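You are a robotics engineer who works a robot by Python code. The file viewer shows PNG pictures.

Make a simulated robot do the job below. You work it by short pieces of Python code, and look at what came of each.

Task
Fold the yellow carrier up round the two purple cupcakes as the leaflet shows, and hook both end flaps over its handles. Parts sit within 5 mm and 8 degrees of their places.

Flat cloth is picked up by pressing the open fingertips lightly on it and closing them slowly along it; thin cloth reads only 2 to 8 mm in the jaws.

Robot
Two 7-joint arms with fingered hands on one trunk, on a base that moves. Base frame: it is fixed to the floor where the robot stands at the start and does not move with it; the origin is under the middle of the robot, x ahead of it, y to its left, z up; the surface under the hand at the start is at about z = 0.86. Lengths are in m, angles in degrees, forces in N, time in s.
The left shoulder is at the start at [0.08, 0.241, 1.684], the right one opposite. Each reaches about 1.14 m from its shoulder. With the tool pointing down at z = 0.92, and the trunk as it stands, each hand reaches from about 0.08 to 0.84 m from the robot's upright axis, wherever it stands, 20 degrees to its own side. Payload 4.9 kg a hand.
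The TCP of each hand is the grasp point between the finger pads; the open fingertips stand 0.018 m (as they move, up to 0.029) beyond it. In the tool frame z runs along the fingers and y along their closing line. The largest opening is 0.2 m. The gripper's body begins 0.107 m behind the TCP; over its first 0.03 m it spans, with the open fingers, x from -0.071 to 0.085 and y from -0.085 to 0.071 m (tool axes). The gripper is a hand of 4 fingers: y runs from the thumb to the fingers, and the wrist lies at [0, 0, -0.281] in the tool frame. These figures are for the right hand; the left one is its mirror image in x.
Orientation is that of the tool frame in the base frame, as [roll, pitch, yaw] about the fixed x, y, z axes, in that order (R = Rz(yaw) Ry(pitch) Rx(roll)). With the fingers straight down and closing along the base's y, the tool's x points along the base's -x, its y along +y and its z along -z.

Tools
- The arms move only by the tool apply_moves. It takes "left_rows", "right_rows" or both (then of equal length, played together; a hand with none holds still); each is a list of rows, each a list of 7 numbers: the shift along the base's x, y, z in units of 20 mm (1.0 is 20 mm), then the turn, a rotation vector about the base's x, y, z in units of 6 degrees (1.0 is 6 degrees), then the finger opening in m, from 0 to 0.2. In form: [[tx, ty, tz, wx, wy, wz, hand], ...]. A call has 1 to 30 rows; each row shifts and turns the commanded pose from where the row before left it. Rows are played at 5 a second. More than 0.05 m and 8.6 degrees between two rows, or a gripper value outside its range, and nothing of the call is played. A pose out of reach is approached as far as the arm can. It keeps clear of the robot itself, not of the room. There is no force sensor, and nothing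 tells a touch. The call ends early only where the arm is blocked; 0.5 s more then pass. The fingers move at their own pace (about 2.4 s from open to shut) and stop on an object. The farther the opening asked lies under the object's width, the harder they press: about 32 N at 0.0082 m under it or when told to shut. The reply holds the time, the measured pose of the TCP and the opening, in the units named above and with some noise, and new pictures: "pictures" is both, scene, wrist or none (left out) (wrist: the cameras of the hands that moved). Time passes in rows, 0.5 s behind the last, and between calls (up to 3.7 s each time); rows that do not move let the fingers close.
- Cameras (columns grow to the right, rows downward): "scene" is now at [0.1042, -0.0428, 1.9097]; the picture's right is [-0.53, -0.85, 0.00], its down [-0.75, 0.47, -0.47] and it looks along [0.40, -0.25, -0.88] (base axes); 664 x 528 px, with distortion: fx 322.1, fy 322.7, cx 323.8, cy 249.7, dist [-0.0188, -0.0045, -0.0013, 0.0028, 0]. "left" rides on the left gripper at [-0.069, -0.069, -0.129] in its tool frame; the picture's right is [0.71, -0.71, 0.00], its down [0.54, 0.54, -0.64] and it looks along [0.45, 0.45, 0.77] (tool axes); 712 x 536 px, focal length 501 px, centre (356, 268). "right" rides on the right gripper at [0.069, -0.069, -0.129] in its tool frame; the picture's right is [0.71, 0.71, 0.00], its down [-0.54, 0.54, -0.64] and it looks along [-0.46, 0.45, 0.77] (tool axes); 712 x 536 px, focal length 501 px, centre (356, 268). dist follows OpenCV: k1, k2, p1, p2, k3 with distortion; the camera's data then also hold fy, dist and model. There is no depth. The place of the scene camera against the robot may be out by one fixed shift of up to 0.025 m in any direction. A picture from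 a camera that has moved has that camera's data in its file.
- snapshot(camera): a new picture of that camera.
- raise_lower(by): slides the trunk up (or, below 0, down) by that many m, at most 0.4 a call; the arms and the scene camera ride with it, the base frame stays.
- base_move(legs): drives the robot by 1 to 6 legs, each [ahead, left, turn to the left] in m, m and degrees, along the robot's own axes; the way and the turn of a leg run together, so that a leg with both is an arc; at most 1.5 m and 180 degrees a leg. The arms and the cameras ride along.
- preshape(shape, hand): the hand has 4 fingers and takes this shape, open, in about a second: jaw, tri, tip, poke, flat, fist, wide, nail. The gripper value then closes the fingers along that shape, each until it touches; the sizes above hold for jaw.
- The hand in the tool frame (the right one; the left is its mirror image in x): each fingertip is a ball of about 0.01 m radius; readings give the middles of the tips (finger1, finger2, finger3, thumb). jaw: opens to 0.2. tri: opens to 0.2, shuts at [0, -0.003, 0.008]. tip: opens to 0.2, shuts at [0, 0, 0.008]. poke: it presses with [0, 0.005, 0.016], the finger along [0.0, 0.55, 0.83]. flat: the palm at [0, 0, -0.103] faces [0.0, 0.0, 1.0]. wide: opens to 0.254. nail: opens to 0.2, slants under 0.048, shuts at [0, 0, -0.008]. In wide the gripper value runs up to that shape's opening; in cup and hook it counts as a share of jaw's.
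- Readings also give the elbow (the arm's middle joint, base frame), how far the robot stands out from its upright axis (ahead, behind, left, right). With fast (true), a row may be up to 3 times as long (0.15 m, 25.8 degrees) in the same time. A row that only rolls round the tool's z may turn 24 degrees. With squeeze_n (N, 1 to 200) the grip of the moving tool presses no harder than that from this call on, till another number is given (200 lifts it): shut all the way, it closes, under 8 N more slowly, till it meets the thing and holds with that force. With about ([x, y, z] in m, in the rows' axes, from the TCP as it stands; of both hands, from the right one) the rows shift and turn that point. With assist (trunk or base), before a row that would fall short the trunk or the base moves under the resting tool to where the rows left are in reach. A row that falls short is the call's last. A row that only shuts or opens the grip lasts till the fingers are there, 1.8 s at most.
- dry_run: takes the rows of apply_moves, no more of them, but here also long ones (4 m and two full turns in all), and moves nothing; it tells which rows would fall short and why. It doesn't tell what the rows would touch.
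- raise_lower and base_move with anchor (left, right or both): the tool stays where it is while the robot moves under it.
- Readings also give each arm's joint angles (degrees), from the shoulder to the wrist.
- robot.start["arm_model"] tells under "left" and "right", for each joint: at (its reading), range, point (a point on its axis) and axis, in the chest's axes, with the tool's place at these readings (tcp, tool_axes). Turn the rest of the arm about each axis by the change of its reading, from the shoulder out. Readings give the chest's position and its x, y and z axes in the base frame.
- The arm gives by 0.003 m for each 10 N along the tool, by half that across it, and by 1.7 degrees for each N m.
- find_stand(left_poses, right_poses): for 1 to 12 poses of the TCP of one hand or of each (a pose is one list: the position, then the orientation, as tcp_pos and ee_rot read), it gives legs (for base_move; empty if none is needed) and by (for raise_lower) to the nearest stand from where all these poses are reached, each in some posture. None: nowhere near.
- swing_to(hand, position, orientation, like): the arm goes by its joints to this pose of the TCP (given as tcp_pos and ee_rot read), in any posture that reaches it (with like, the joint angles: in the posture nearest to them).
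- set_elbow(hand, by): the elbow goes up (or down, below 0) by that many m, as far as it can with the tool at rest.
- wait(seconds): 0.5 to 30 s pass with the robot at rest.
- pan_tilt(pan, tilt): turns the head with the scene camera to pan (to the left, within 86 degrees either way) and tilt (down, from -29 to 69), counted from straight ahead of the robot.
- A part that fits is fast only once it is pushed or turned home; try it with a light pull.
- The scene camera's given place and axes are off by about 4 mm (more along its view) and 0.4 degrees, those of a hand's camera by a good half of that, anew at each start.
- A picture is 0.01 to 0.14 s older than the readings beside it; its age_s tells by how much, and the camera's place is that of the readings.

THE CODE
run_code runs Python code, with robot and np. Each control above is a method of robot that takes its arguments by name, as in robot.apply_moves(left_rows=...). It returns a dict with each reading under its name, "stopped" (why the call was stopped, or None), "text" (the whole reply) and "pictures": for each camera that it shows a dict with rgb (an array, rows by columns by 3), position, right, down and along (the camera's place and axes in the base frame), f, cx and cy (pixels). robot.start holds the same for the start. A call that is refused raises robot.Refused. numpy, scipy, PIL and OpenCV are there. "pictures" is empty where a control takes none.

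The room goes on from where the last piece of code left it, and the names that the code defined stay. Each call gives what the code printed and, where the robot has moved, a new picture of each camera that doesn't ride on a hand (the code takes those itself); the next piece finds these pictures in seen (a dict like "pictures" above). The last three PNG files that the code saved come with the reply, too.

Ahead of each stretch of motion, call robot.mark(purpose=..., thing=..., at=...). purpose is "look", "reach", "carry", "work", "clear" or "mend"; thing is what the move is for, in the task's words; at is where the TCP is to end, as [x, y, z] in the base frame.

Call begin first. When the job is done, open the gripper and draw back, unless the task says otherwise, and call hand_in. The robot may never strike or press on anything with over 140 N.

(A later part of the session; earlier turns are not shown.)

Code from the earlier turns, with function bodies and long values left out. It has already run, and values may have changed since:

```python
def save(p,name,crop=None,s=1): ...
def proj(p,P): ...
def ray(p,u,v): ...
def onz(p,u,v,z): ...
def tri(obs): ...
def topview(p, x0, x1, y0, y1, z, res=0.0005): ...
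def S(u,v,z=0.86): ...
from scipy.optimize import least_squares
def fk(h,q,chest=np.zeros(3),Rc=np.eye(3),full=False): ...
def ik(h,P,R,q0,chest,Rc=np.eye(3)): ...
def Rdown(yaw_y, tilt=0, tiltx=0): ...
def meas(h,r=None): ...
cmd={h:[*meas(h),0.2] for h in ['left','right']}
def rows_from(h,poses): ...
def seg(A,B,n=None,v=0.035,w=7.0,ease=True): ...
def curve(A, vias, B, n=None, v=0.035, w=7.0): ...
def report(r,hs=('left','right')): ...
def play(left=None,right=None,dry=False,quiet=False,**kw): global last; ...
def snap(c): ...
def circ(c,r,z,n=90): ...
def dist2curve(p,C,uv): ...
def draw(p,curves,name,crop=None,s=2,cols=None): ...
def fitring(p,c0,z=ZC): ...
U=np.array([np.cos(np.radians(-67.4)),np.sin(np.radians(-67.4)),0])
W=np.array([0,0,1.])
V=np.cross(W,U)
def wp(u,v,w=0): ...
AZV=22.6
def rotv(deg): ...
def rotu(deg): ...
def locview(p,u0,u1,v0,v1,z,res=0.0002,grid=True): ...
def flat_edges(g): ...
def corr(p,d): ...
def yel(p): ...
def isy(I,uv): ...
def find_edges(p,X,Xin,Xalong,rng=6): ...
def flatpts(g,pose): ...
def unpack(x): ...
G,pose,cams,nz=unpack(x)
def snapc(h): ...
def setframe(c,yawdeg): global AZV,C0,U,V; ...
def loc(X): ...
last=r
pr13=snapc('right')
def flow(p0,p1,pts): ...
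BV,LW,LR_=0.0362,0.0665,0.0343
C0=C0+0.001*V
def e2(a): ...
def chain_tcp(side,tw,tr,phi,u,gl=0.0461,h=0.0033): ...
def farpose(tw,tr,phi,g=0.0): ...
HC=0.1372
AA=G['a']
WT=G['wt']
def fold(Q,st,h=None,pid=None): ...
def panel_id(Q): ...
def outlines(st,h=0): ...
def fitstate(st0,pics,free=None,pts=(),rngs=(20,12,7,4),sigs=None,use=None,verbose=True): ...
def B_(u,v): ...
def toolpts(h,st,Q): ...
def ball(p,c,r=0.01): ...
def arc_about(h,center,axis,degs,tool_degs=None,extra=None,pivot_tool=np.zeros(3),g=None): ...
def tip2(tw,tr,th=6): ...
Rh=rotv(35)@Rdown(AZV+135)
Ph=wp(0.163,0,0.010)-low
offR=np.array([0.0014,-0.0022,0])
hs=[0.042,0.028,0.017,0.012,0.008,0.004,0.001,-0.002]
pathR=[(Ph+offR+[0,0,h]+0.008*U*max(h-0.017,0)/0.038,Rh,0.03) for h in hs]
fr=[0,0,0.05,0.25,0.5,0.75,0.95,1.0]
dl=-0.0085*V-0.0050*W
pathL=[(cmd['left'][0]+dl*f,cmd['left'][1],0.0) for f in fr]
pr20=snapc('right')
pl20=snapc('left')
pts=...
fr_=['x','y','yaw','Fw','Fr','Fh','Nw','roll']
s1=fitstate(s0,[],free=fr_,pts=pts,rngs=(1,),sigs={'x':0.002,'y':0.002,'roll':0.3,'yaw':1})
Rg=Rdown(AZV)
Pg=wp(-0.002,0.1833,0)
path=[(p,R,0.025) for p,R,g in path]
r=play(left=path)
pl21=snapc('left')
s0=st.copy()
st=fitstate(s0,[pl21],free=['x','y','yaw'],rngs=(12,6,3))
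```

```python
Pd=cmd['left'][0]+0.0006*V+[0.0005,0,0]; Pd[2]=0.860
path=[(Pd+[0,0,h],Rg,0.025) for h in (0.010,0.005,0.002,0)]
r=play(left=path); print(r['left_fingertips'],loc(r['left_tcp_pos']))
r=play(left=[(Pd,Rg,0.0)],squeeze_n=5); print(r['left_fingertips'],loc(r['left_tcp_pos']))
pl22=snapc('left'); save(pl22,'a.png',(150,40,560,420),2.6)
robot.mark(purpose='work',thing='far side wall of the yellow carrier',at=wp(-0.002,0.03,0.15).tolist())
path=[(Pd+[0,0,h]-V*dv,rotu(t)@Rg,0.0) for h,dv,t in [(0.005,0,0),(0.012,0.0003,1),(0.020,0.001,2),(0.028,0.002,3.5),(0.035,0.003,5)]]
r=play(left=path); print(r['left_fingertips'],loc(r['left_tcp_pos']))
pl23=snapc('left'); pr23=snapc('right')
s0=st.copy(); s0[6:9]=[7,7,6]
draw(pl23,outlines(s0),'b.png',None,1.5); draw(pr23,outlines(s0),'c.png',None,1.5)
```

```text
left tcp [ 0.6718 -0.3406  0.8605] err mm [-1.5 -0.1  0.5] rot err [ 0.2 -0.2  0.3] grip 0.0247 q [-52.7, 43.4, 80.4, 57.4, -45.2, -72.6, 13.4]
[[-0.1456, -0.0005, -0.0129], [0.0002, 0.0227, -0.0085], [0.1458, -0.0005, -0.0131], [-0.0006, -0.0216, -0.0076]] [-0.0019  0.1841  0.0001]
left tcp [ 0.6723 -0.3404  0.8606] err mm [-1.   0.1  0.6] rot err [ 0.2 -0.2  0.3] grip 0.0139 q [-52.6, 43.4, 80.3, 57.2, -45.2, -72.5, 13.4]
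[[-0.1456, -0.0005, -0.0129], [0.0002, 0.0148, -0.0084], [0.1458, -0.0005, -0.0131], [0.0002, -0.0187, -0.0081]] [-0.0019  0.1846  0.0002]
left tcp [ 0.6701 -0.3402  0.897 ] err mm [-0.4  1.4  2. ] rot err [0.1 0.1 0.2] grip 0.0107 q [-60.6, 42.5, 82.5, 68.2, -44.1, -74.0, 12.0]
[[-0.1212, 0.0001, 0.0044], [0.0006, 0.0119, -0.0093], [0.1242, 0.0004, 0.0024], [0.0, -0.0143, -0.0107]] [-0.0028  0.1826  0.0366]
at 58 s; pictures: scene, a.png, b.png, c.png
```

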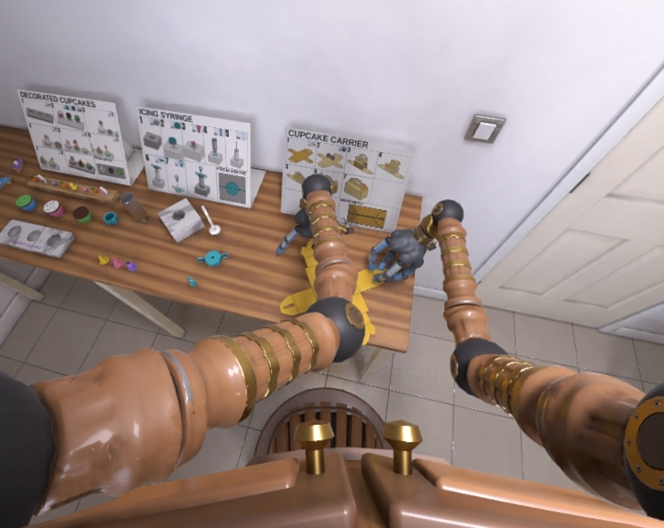

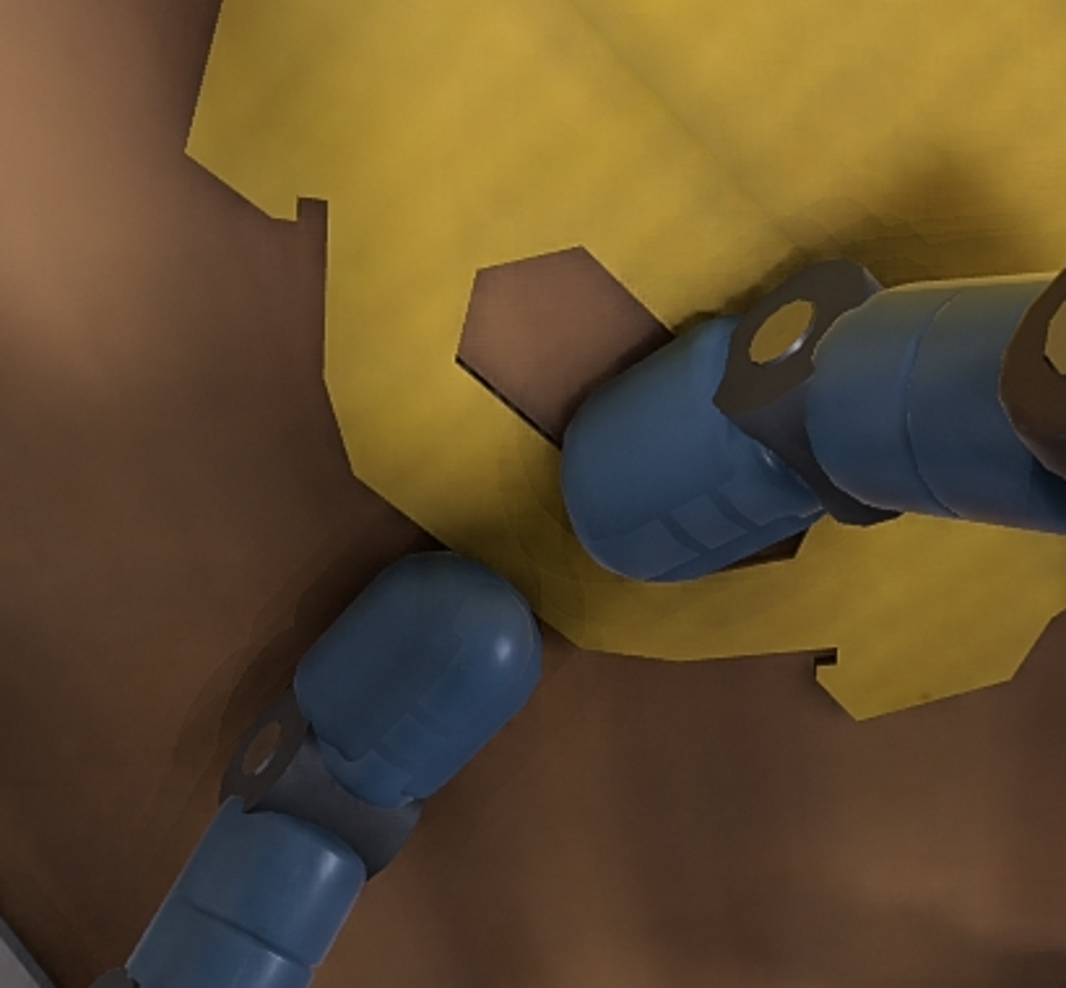

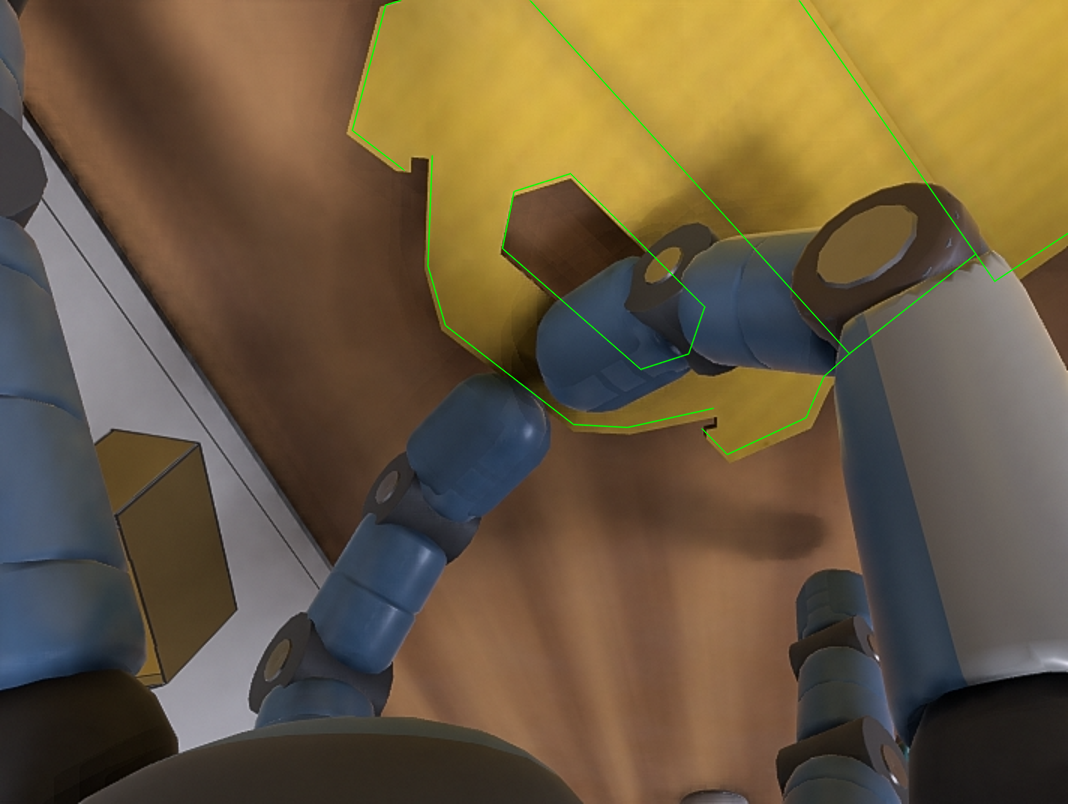

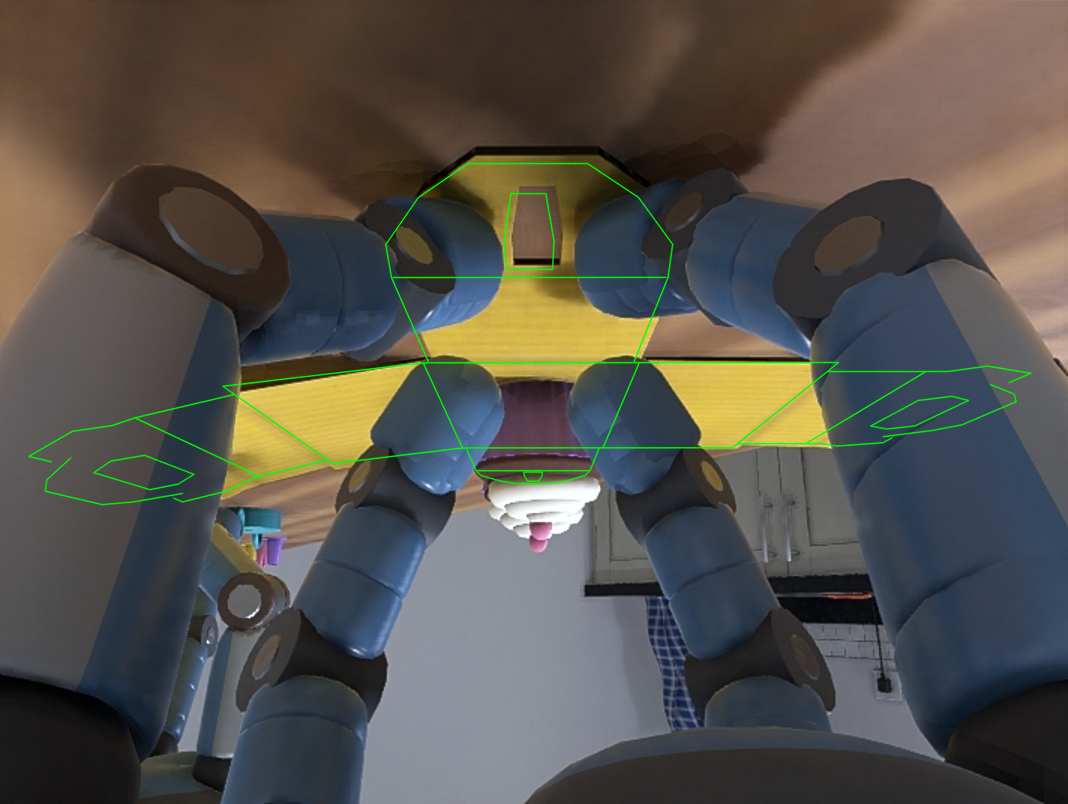

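```python
GP=np.array([0,0.0048,-0.0032])
P,R=meas('left'); gl=loc(P+R@GP); H2=np.array([BV-0.0005,-0.00075]); d=gl[1:]-H2
b0=np.degrees(np.arctan2(d[1],d[0])); c0=np.linalg.norm(d); print(gl,b0,c0)
offL=cmd['left'][0]-P; print(offL)
def farG(b,c,t,g=0.0):
    q=H2+c*e2(b); Rt=rotu(t)@Rg
    return (wp(gl[0],q[0],q[1])-Rt@GP+offL,Rt,g)
B=[15,25,35,50,70,95]; Cc=[c0,0.1535,0.152,0.151,0.150,0.149]; Tt=[5,17,28,40,50,58]
f=lambda b:farG(b,np.interp(b,B,Cc),np.interp(b,B,Tt))
path=[f(b) for b in [17,21,26,31,36,41,46,50]]
play(left=path+[f(b) for b in range(55,96,5)],dry=True)
r=play(left=path); print(r['left_fingertips'],loc(r['left_tcp_pos']))
pl24=snapc('left'); pr24=snapc('right')
s0=st.copy(); s0[:4]=[*C0,-69.2]; s0[6:9]=[33,22,12]
draw(pl24,outlines(s0),'b.png',None,1.5); draw(pr24,outlines(s0),'c.png',None,1.5)
```

```text
[-0.0028  0.1871  0.0402] 15.132580514551856 0.15685790603412364
[ 0.0004 -0.0014 -0.002 ]
every row is in reach
left fingertips at the last pose, as now bent (base frame): [[0.566, -0.51, 0.999], [0.518, -0.397, 1.016], [0.48, -0.284, 0.999], [0.505, -0.403, 0.995]]
left tcp [ 0.6201 -0.3589  0.9678] err mm [-2.3  1.   0. ] rot err [-0.2 -0.2 -0.1] grip 0.0088 q [-106.4, 28.3, 97.7, 94.5, -49.4, -55.4, 34.9]
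[[-0.1212, 0.0001, 0.0044], [0.0006, 0.0097, -0.0101], [0.1205, -0.0002, 0.0036], [-0.0003, -0.0126, -0.0092]] [-0.0031  0.1292  0.1074]
at 62 s; pictures: scene, b.png, c.png
```

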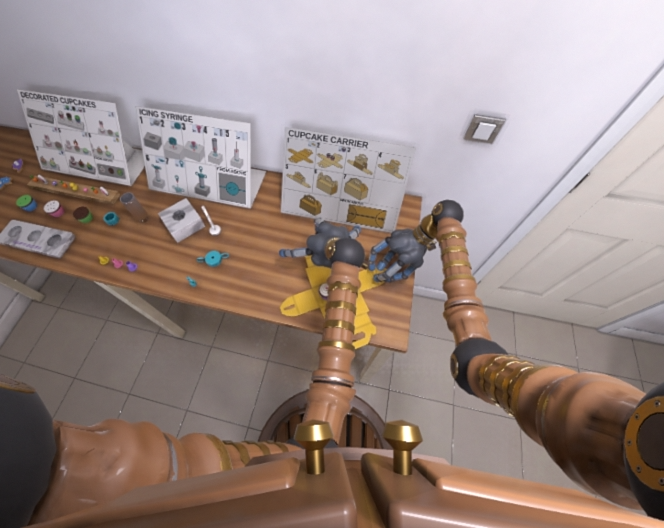

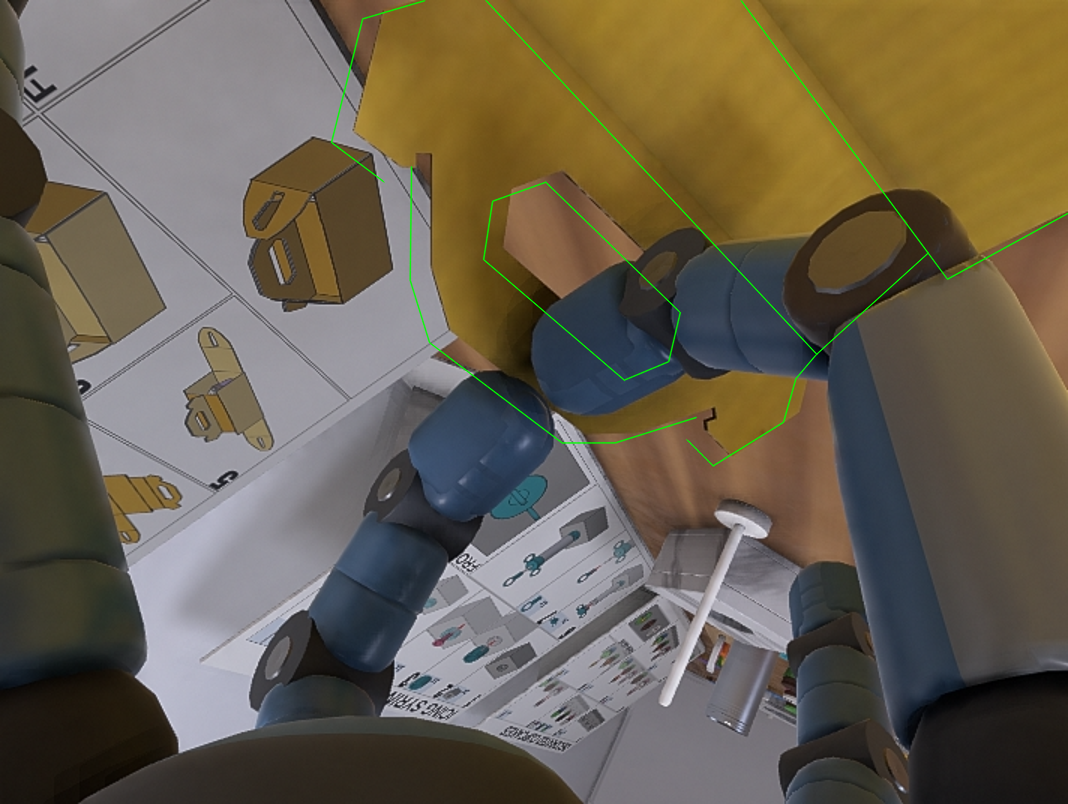

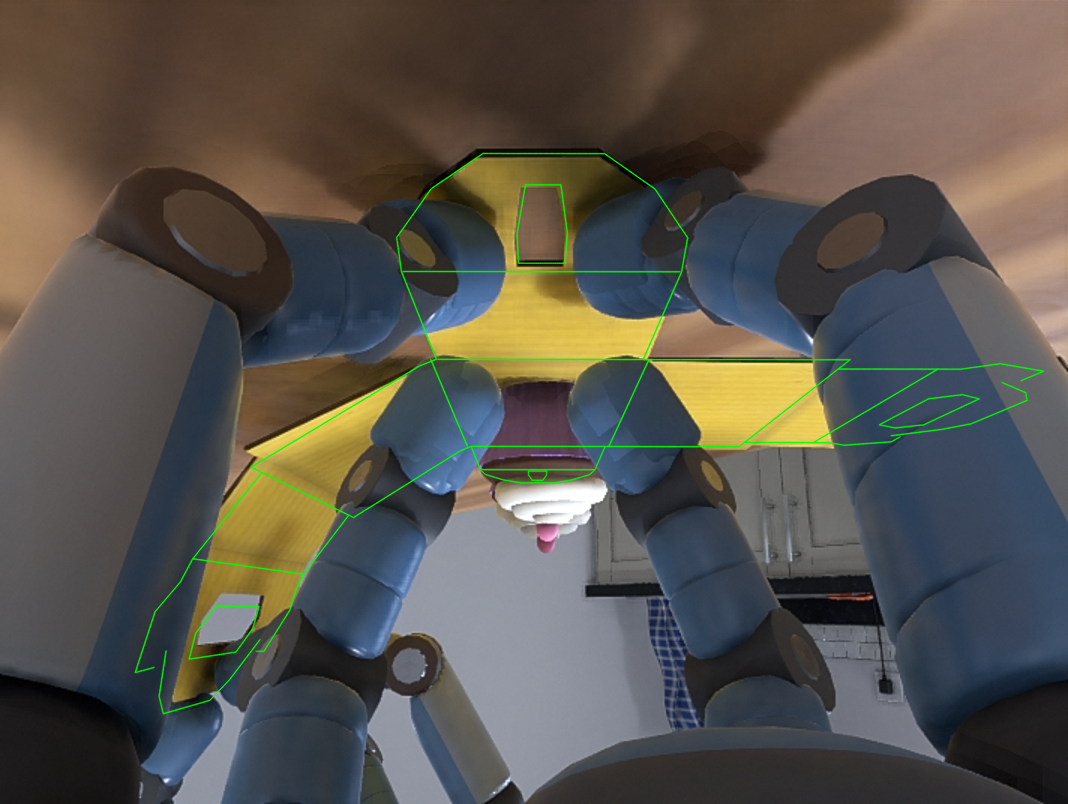

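```python
def q15(u,v): return (u/1.5-0.17,v/1.5-0.17)
pts=[(pr24,(AA,WT),q15(245,449)),(pr24,(G['o1u'],G['o1v']),q15(219,594)),(pr24,(-G['o1u'],G['o1v']),q15(264,596)),(pr24,(G['o1u'],G['o3v']),q15(197,646)),(pr24,(G['h2u'],G['h2v']),q15(172,703)),
(pl24,(G['e2u'],G['e2v']),q15(354,131)),(pl24,(G['o1u'],G['o3v']),q15(503,248)),(pl24,(G['o1u'],G['o1v']),q15(564,173)),(pl24,(-G['e2u'],G['e2v']),q15(731,455)),(pl24,(G['h2u'],G['h2v']),q15(449,330))]
fr_=['x','y','yaw','Fw','Fr','Fh','roll']
s1=fitstate(s0,[],free=fr_,pts=pts,rngs=(1,),sigs={'x':0.002,'y':0.002,'roll':0.3,'yaw':1})
st=fitstate(s1,[pl24,pr24],free=fr_,pts=pts,rngs=(8,5,3),sigs={'roll':0.3})
print(toolpts('left',st,[(-0.002,0.1934),(-0.002,0.1732),(-0.002,0.1533)]).round(1)); print(last['left_elbow'],last['chest position'],last['stands out'])
draw(pl24,outlines(st),'b.png',None,1.5); draw(pr24,outlines(st),'c.png',None,1.5)
```

```text
{'x': 0.499, 'y': -0.4077, 'z': 0.8604, 'yaw': -68.6, 'roll': -0.0, 'pitch': 0.0, 'Fw': 26.9, 'Fr': 33.0, 'Fh': 9.2, 'Nw': 0.0, 'Nr': 0.0, 'Nh': 0.0, 'Rw': 0.0, 'Rf': 0.0, 'Lw': 0.0, 'Lf': 0.0} [] 0.41
[[0.1, -0.2], [1.4, -0.3], [-0.3, -0.5], [-0.7, 0.3], [0.3, -1.3], [-0.4, 0.3], [-0.2, 0.2], [-0.6, -1.3], [-0.6, 0.5], [0.6, 1.4]]
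{'x': 0.4989, 'y': -0.4082, 'z': 0.8604, 'yaw': -68.4, 'roll': -0.5, 'pitch': 0.0, 'Fw': 27.8, 'Fr': 31.0, 'Fh': 11.2, 'Nw': 0.0, 'Nr': 0.0, 'Nh': 0.0, 'Rw': 0.0, 'Rf': 0.0, 'Lw': 0.0, 'Lf': 0.0} [27, 108] 0.3
[[0.5, 0.1], [0.9, -0.7], [-0.5, -0.8], [-0.9, -0.0], [0.3, -1.5], [-0.7, -0.1], [-0.4, -0.4], [-1.1, -1.9], [-0.3, 0.1], [0.6, 0.9]]
[[  0.8   4.3  -1.7]
 [  0.7 -13.3   8.2]
 [  0.7 -30.6  18. ]]
[0.0404, -0.3526, 1.215] [-0.0162, -0.3826, 1.6142] [0.7, 0.3, 0.341, 0.384]
at 62 s; pictures: b.png, c.png
```

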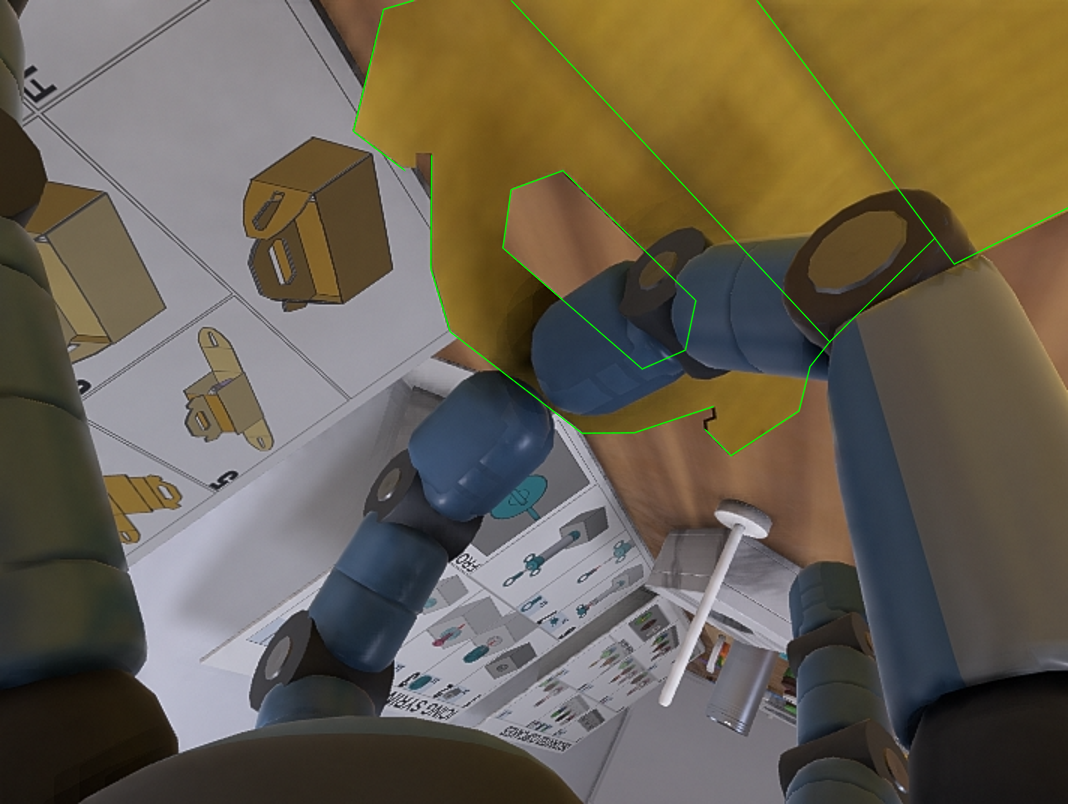

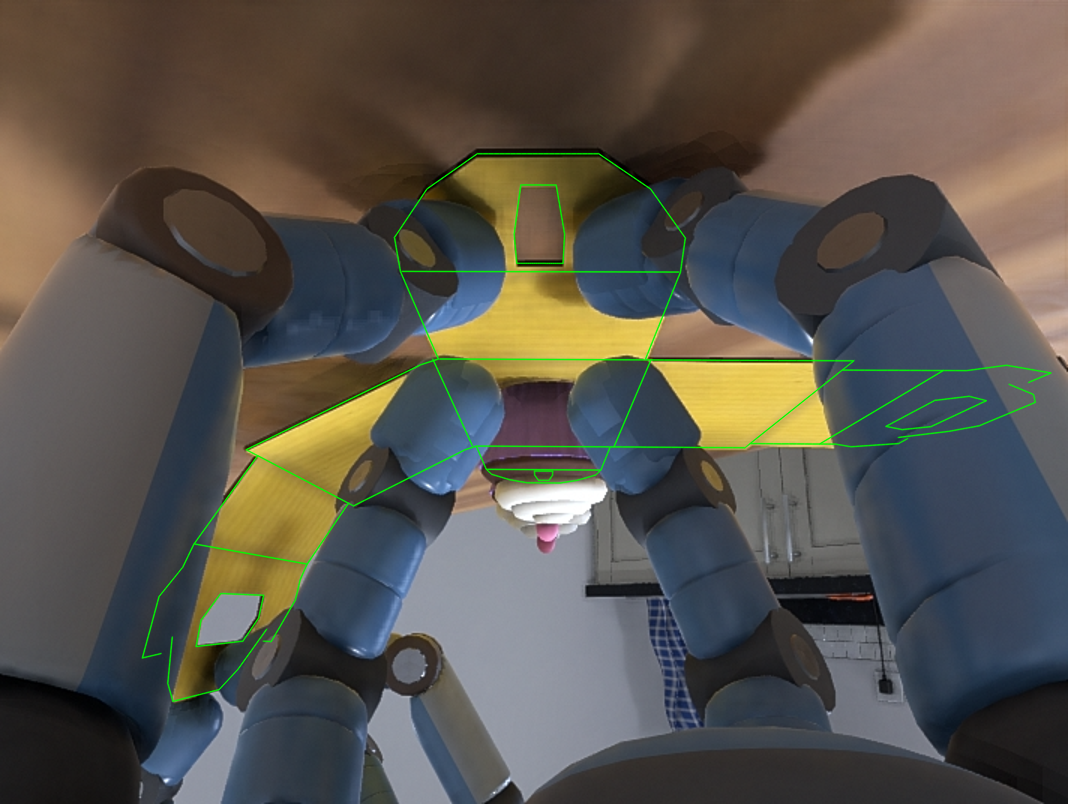

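```python
setframe([st[0],st[1],0.8604],-68.6)
P,R=meas('left'); gl=loc(P+R@GP); H2=np.array([BV,-0.00075]); d=gl[1:]-H2
b0=np.degrees(np.arctan2(d[1],d[0])); c0=np.linalg.norm(d); print(gl,b0,c0)
offL=cmd['left'][0]-P
B=[b0,70,95,110]; Cc=[c0,c0-0.0012,c0-0.0022,c0-0.0026]; Tt=[40,50,58,61]
f=lambda b:farG(b,np.interp(b,B,Cc),np.interp(b,B,Tt))
path=[f(b) for b in [53,58,64,70,76,82,88,94,100,105,108,110]]
rr=play(left=path,dry=True)
if 'every row' in rr['text']:
    r=play(left=path); print(r['left_fingertips'],loc(r['left_tcp_pos']))
pl25=snapc('left'); pr25=snapc('right')
s0=st.copy(); s0[6:9]=[85,36,10]
draw(pl25,outlines(s0),'b.png',None,1.5); draw(pr25,outlines(s0),'c.png',None,1.5)
```

```text
[-0.0017  0.1324  0.1129] 49.75268652358129 0.1489519905769989
left hand would fall short: row 7, 8, 9, 10, 11, 12 (row 7: the arm would meet the robot's body; short by 0.015 m and 2.0 degrees; another posture of the arm reaches the last pose; with assist the robot looks for a place from which the rows are in reach)
left fingertips at the last pose, as now bent (base frame): [[0.534, -0.523, 0.99], [0.483, -0.413, 1.005], [0.447, -0.298, 0.991], [0.474, -0.417, 0.988]]
at 64 s; pictures: scene, b.png, c.png
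```

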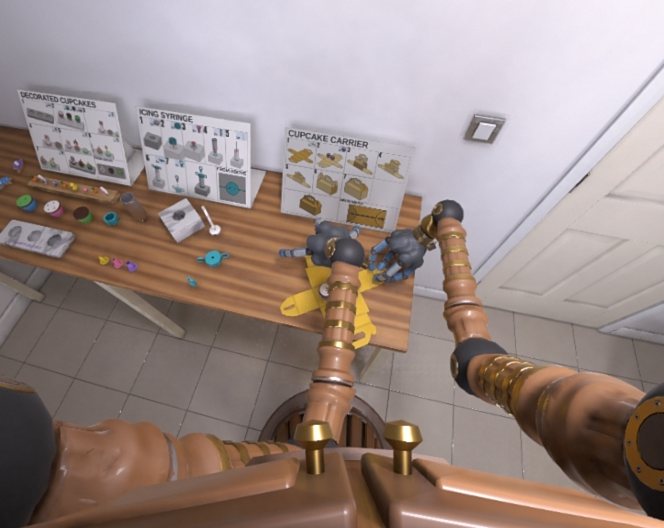

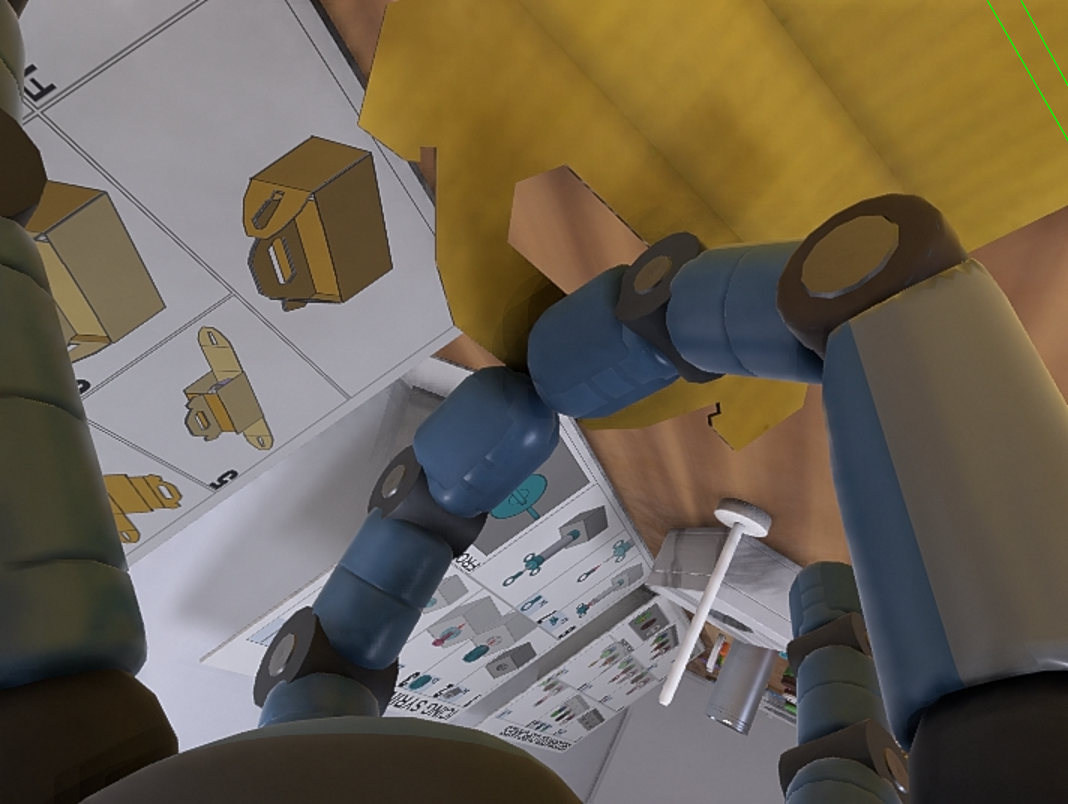

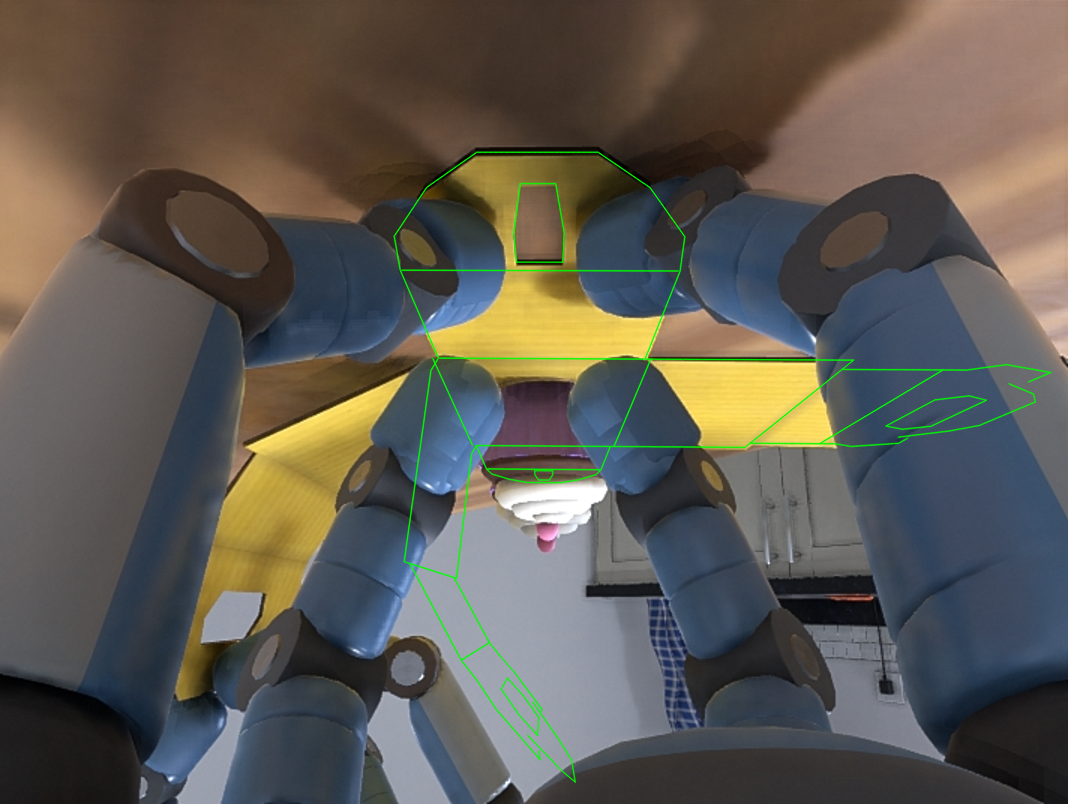

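```python
for Tt in ([40,45,45,42],[40,42,40,36],[40,48,50,48]):
    f=lambda b:farG(b,np.interp(b,B,Cc),np.interp(b,B,Tt))
    print(Tt); rr=play(left=[f(b) for b in [53,58,64,70,76,82,88,94,100,105,108,110]],dry=True)
pts=[(pr25,(AA,WT),q15(243,444)),(pr25,(G['o1u'],G['o1v']),q15(222,592)),(pr25,(-G['o1u'],G['o1v']),q15(266,594)),(pr25,(G['o1u'],G['o3v']),q15(201,644)),
(pl25,(G['e2u'],G['e2v']),q15(357,124)),(pl25,(G['o1u'],G['o3v']),q15(508,241)),(pl25,(G['o1u'],G['o1v']),q15(568,166)),(pl25,(-G['e2u'],G['e2v']),q15(735,450)),(pl25,(G['h2u'],G['h2v']),q15(454,326))]
s1=fitstate(st,[],free=fr_,pts=pts,rngs=(1,),sigs={'x':0.002,'y':0.002,'roll':0.3,'yaw':1})
st=fitstate(s1,[pl25,pr25],free=fr_,pts=pts,rngs=(8,5,3),sigs={'roll':0.3})
print(toolpts('left',st,[(-0.002,0.1934),(-0.002,0.1732),(-0.002,0.1533)]).round(1))
```

```text
[40, 45, 45, 42]
every row is in reach
left fingertips at the last pose, as now bent (base frame): [[0.531, -0.525, 0.989], [0.485, -0.413, 1.006], [0.444, -0.299, 0.99], [0.471, -0.418, 0.993]]
[40, 42, 40, 36]
every row is in reach
left fingertips at the last pose, as now bent (base frame): [[0.53, -0.525, 0.989], [0.486, -0.412, 1.006], [0.444, -0.299, 0.99], [0.471, -0.418, 0.994]]
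[40, 48, 50, 48]
every row is in reach
left fingertips at the last pose, as now bent (base frame): [[0.532, -0.524, 0.989], [0.484, -0.413, 1.006], [0.445, -0.298, 0.991], [0.472, -0.418, 0.991]]
{'x': 0.4994, 'y': -0.4069, 'z': 0.8604, 'yaw': -68.4, 'roll': -0.5, 'pitch': 0.0, 'Fw': 26.6, 'Fr': 36.3, 'Fh': 7.5, 'Nw': 0.0, 'Nr': 0.0, 'Nh': 0.0, 'Rw': 0.0, 'Rf': 0.0, 'Lw': 0.0, 'Lf': 0.0} [] 0.36
[[-0.2, 0.7], [1.0, 0.0], [-0.1, -0.1], [-1.2, 0.5], [0.7, 0.0], [-0.4, 0.4], [-0.6, -1.3], [0.1, 0.4], [0.6, -0.1]]
{'x': 0.4984, 'y': -0.4079, 'z': 0.8604, 'yaw': -68.2, 'roll': -0.4, 'pitch': 0.0, 'Fw': 27.2, 'Fr': 33.4, 'Fh': 9.5, 'Nw': 0.0, 'Nr': 0.0, 'Nh': 0.0, 'Rw': 0.0, 'Rf': 0.0, 'Lw': 0.0, 'Lf': 0.0} [33, 110] 0.46
[[2.3, 1.9], [1.2, -0.0], [0.3, -0.1], [-1.1, 0.5], [0.0, -1.1], [-0.8, -0.5], [-0.8, -2.4], [0.3, -0.1], [0.1, -0.9]]
[[  1.7   3.5  -2.4]
 [  1.6 -14.1   7.6]
 [  1.5 -31.4  17.4]]
at 66 s; pictures: scene
```

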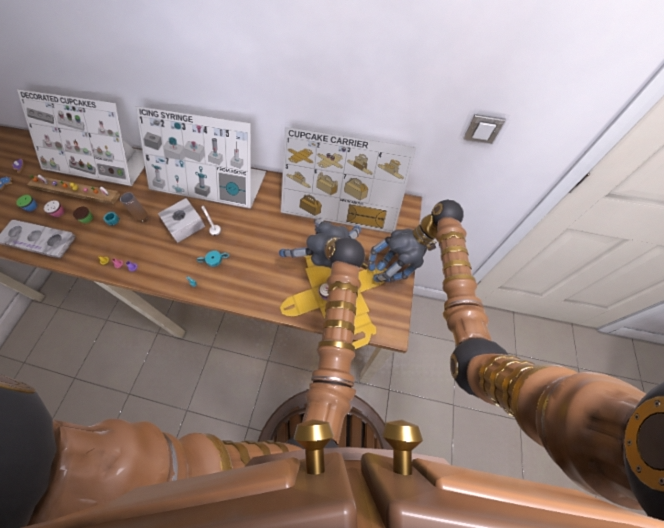

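```python
GP=np.array([0,0.0035,-0.0022])
P,R=meas('left'); gl=loc(P+R@GP); d=gl[1:]-H2
b0=np.degrees(np.arctan2(d[1],d[0])); c0=np.linalg.norm(d); print(gl,b0,c0)
B=[b0,70,95,112]; Cc=[c0,c0-0.0017,c0-0.0033,c0-0.004]; Tt=[40,48,50,47]
f=lambda b:farG(b,np.interp(b,B,Cc),np.interp(b,B,Tt))
path=[f(b) for b in [53,58,64,70,76,82,88,94,100,105,109,112]]
rr=play(left=path,dry=True)
if 'every row' in rr['text']:
    r=play(left=path); print(r['left_fingertips'],loc(r['left_tcp_pos']))
pl26=snapc('left'); pr26=snapc('right')
s0=st.copy(); s0[6:9]=[85,40,10]
draw(pl26,outlines(s0),'b.png',None,1.5); draw(pr26,outlines(s0),'c.png',None,1.5)
```

```text
[-0.0017  0.1321  0.1113] 49.45443584510287 0.14750469891672408
every row is in reach
left fingertips at the last pose, as now bent (base frame): [[0.529, -0.526, 0.986], [0.481, -0.414, 1.003], [0.442, -0.3, 0.988], [0.469, -0.419, 0.988]]
left tcp [ 0.4821 -0.4135  0.9887] err mm [-1.4  0.8  0.1] rot err [-0.1 -0.1  0.1] grip 0.0005 q [-103.0, 74.2, 138.3, 102.9, -77.9, -3.4, 22.4]
[[-0.1212, 0.0001, 0.0044], [-0.0003, 0.0066, -0.009], [0.1205, -0.0002, 0.0036], [0.0003, -0.0096, -0.009]] [-0.0012 -0.0176  0.1283]
at 71 s; pictures: scene, b.png, c.png
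```

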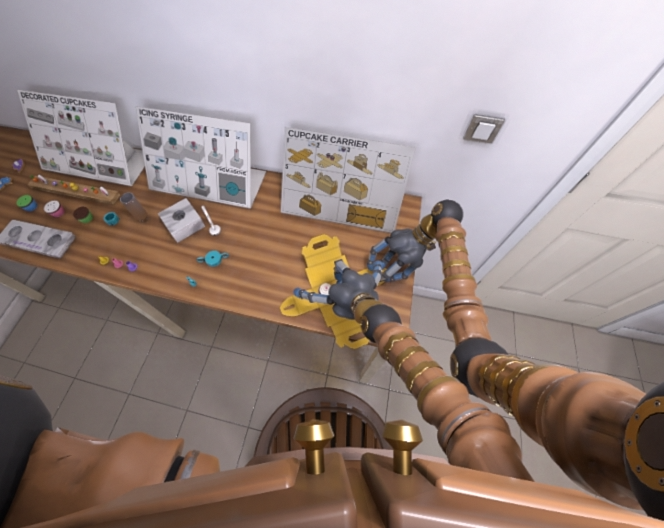

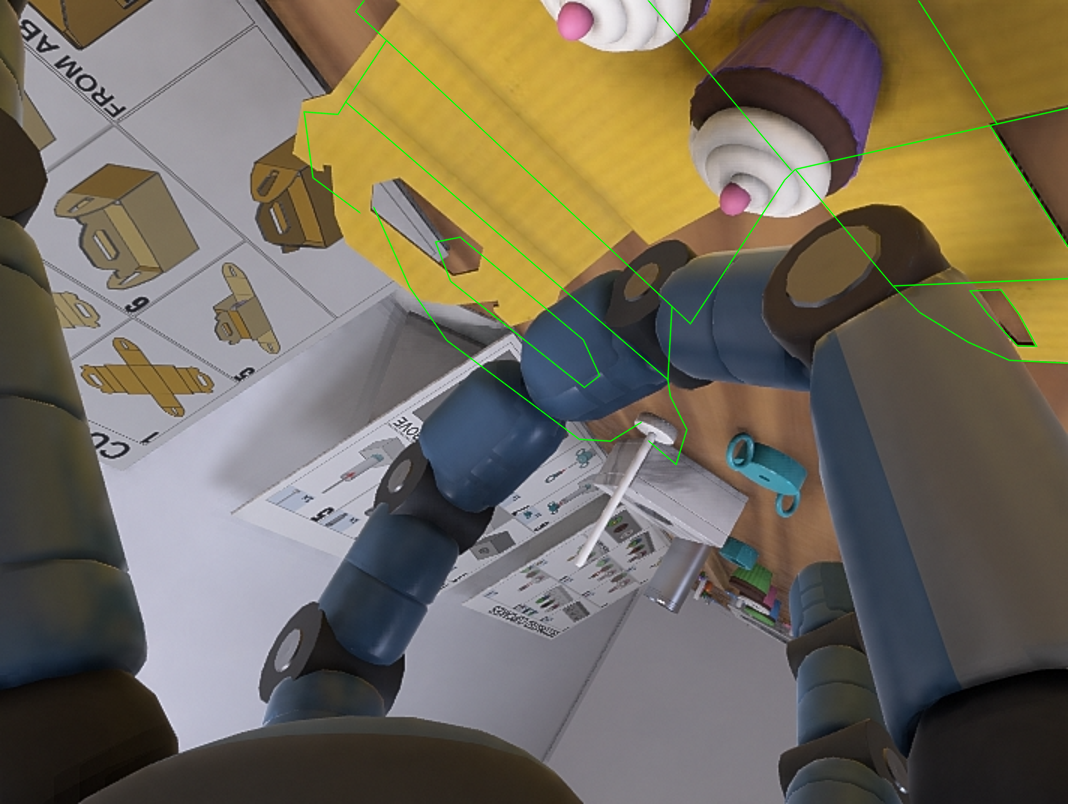

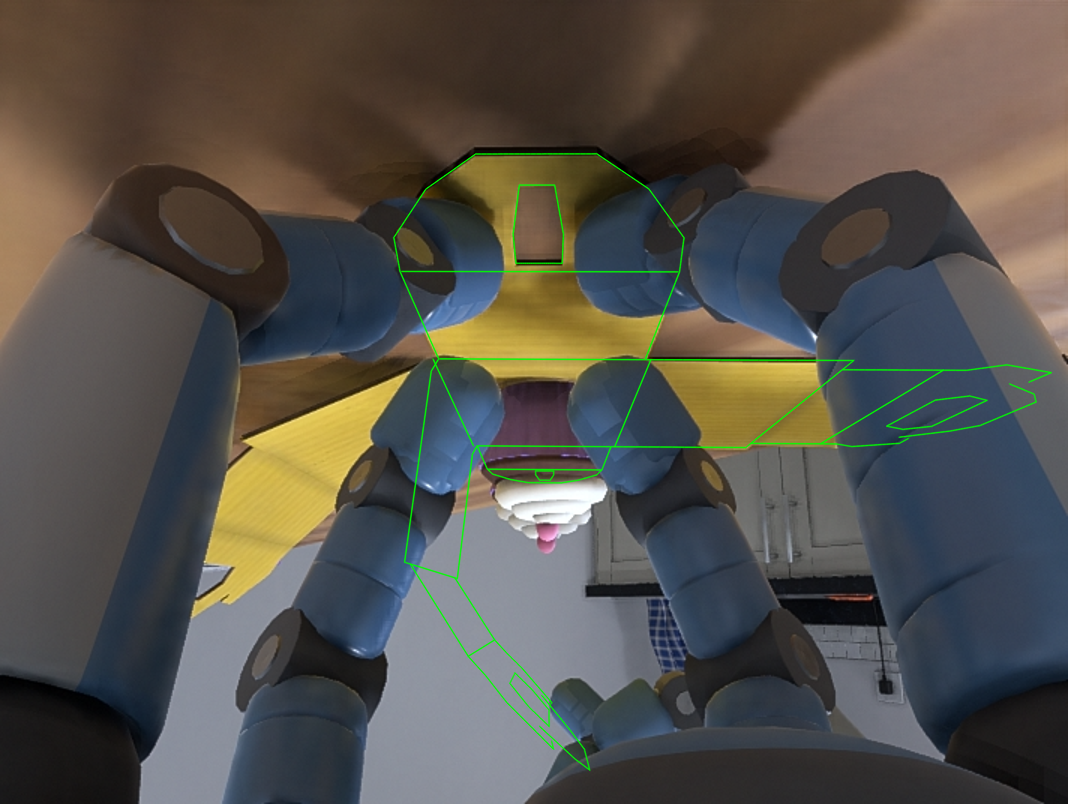

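```python
s0=st.copy(); s0[6:9]=[25,18,0]
pts=[(pr26,(AA,WT),q15(241,439)),(pr26,(-G['e2u'],G['e2v']),q15(227,604)),
(pl26,(G['e2u'],G['e2v']),q15(293,152)),(pl26,(G['e1u'],G['e1v']),q15(301,100)),(pl26,(G['o1u'],G['o3v']),q15(371,208)),(pl26,(G['o1u'],G['o1v']),q15(398,179)),(pl26,(-G['o1u'],G['o1v']),q15(483,249)),(pl26,(-G['o1u'],G['o3v']),q15(452,276)),(pl26,(-G['ru'],WT),q15(634,231)),(pl26,(-AA,-0.0343),q15(991,125))]
s1=fitstate(s0,[],free=fr_,pts=pts,rngs=(1,),sigs={'x':0.002,'y':0.002,'roll':0.3,'yaw':1})
st=fitstate(s1,[pl26,pr26],free=fr_,pts=pts,rngs=(8,5,3),sigs={'roll':0.3})
draw(pl26,outlines(st),'b.png',None,1.5)
print([loc(x) for x in fold(np.array([[0,WT],[0,HC],[0,0.1934]]),st)[0]])
print(last['left_elbow'],last['right_elbow'],last['chest position'])
```

```text
{'x': 0.4982, 'y': -0.4083, 'z': 0.8604, 'yaw': -68.5, 'roll': -0.4, 'pitch': 0.0, 'Fw': 24.5, 'Fr': 22.0, 'Fh': -4.0, 'Nw': 0.0, 'Nr': 0.0, 'Nh': 0.0, 'Rw': 0.0, 'Rf': 0.0, 'Lw': 0.0, 'Lf': 0.0} [] 0.45
[[1.7, -0.4], [0.8, -2.1], [-0.4, 0.7], [0.4, 1.2], [-0.6, 1.4], [0.9, -0.2], [-0.7, -0.6], [-0.1, -0.3], [-1.1, -0.6], [-1.1, -0.5]]
{'x': 0.4985, 'y': -0.409, 'z': 0.8604, 'yaw': -68.1, 'roll': -0.6, 'pitch': 0.0, 'Fw': 24.8, 'Fr': 19.2, 'Fh': 0.6, 'Nw': 0.0, 'Nr': 0.0, 'Nh': 0.0, 'Rw': 0.0, 'Rf': 0.0, 'Lw': 0.0, 'Lf': 0.0} [134, 119] 0.36
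[[0.8, -0.6], [0.9, -2.6], [-0.1, 0.5], [0.8, 0.6], [-0.3, 1.1], [1.2, -1.1], [-0.4, -1.6], [0.2, -0.7], [-0.9, -0.9], [-1.3, -2.1]]
[array([-0.0001,  0.0963,  0.0262]), array([-0.0003,  0.1212,  0.0498]), array([-0.0007,  0.1617,  0.0888])]
[-0.0067, -0.554, 1.4619] [0.2034, -0.6665, 1.1918] [-0.018, -0.383, 1.6143]
at 71 s; pictures: b.png
```

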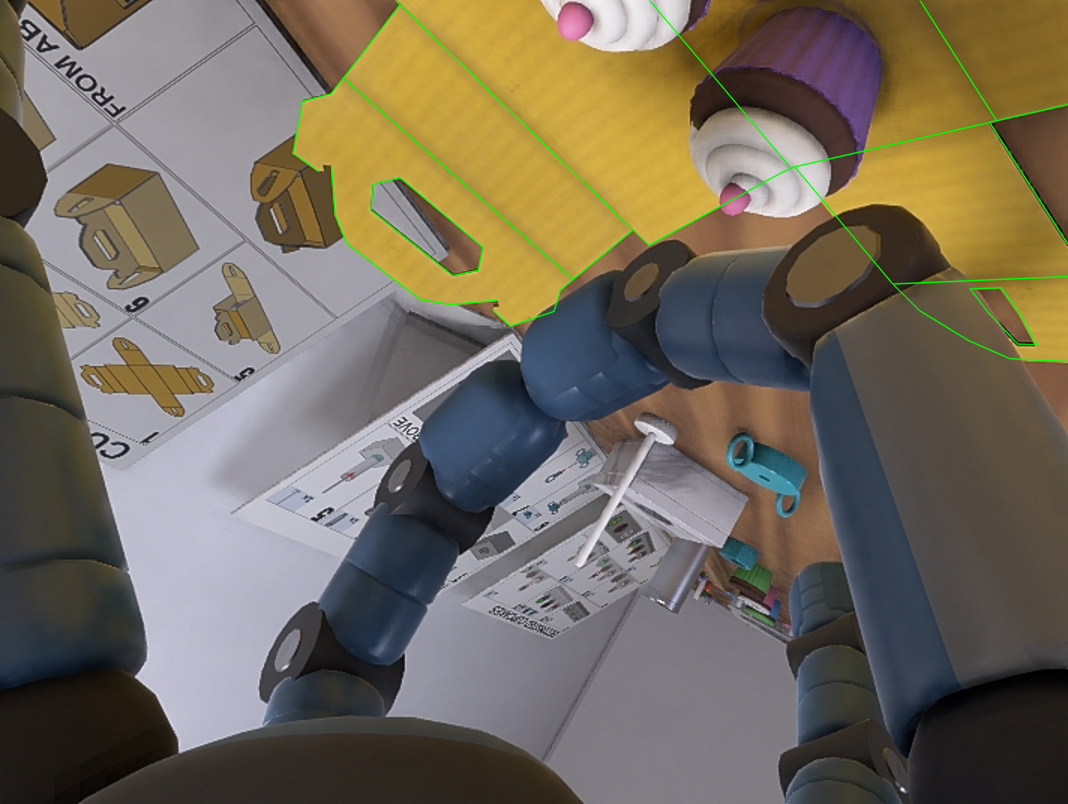

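```python
def onplane(p,uv,P0,n):
    d=ray(p,*uv); return p['position']+d*((P0-p['position'])@n)/(d@n)
# joints of the left thumb in the nail shape, from the right camera's earlier picture
P13=np.array([0.6833,-0.3329,0.8645]); R13=Rdown(22.6-4)
for uv in [(685,535),(775,667),(680,935)]:
    X=onplane(pr13,(60+uv[0]/4,220+uv[1]/4),P13+R13@[-0.012,0,0],R13[:,0]); print((X-P13)@R13)
for uv in [(266,416),(303,630)]:
    X=onplane(pr13,(60+uv[0]/4,220+uv[1]/4),P13+R13@[0,-0.012,0],R13[:,1]); print('side',(X-P13)@R13)
# right hand, jaw at 0.03: finger1 caps
P,R=meas('right')
for uv in [(218,215),(413,240)]:
    X=onplane(pr26,q15(*uv),P+R@[0.012,0,0],R[:,0]); print('R thumb',(X-P)@R)
for uv in [(358,477),(264,657)]:
    X=onplane(pr26,q15(*uv),P+R@[0,-0.012,0],R[:,1]); print('R f3',(X-P)@R)
print(last['right_fingertips'])
```

```text
[-0.012  -0.053  -0.0156]
[-0.012  -0.0762 -0.0485]
[-0.012  -0.0591 -0.1054]
side [-0.1327 -0.012  -0.035 ]
side [-0.1053 -0.012  -0.0655]
R thumb [ 0.012  -0.0661 -0.0439]
R thumb [ 0.012  -0.0404 -0.0155]
R f3 [-0.0422 -0.012  -0.0127]
R f3 [-0.0621 -0.012  -0.0476]
[[0.0251, -0.0004, 0.0083], [0.0003, 0.0249, 0.0082], [-0.0244, 0.0001, 0.0078], [-0.0002, -0.0237, 0.007]]
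at 71 s; pictures: none, as the robot has not moved
```

```python
from scipy.optimize import fsolve
Lf=(0.060,0.040,0.028); FB=np.array([0.059,-0.107])
def dirv(a): return np.array([np.sin(a),np.cos(a)])   # angle from +z, outward positive
def finger2d(r,z,slant=None):
    tip=np.array([r,z])
    def pts(x):
        a=[x[0],x[0]-x[1],(x[0]-x[1]-0.3*x[1]) if slant is None else -np.radians(slant)]
        return np.cumsum([FB]+[L*dirv(t) for L,t in zip(Lf,a)],0)
    s=least_squares(lambda x:pts(x)[-1]-tip,[0.3,0.6],bounds=([-1,0],[1.5,2]))
    return pts(s.x)
_fc={}
def hand_caps(h,shape,op):
    key=(h,shape,round(op,3))
    if key in _fc: return _fc[key]
    r=op/2+0.01; sx=1 if h=='right' else -1; out=[]
    for k,d in enumerate([(sx,0),(0,1),(-sx,0),(0,-1)]):
        if shape in('tip','nail') and k in (0,2): q=finger2d(0.146,-0.013)
        elif shape=='nail' and op<0.048: q=finger2d(r,-0.008,74)
        else: q=finger2d(r,0.008)
        X=np.c_[q[:,0]*d[0],q[:,0]*d[1],q[:,1]]
        for i in range(3):
            for s in np.linspace(0,1,6): out.append((*(X[i]+(X[i+1]-X[i])*s),[0.013,0.012,0.0105][i],k*10+i+(1 if (i==2 and s==1) else 0)))
    for a in np.arange(0,360,30):
        for z in (-0.122,-0.15): out.append((0.052*np.cos(np.radians(a)),0.052*np.sin(np.radians(a)),z,0.019,50))
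    out.append((0,0,-0.122,0.019,50))
    out+= [(0,0,z,0.045,60) for z in (-0.18,-0.22,-0.28)]+[(0.069*sx,-0.069,-0.135,0.022,70)]
    _fc[key]=np.array(out); return _fc[key]
def hand_world(h,shape,pose):
    c=hand_caps(h,shape,pose[2]); return c[:,:3]@pose[1].T+pose[0],c[:,3],c[:,4].astype(int)
from matplotlib.path import Path as MPath
```

```text
Traceback (most recent call last):
  File "code46", line 31, in <module>
    from matplotlib.path import Path as MPath
ModuleNotFoundError: No module named 'matplotlib'
at 71 s; pictures: none, as the robot has not moved
```

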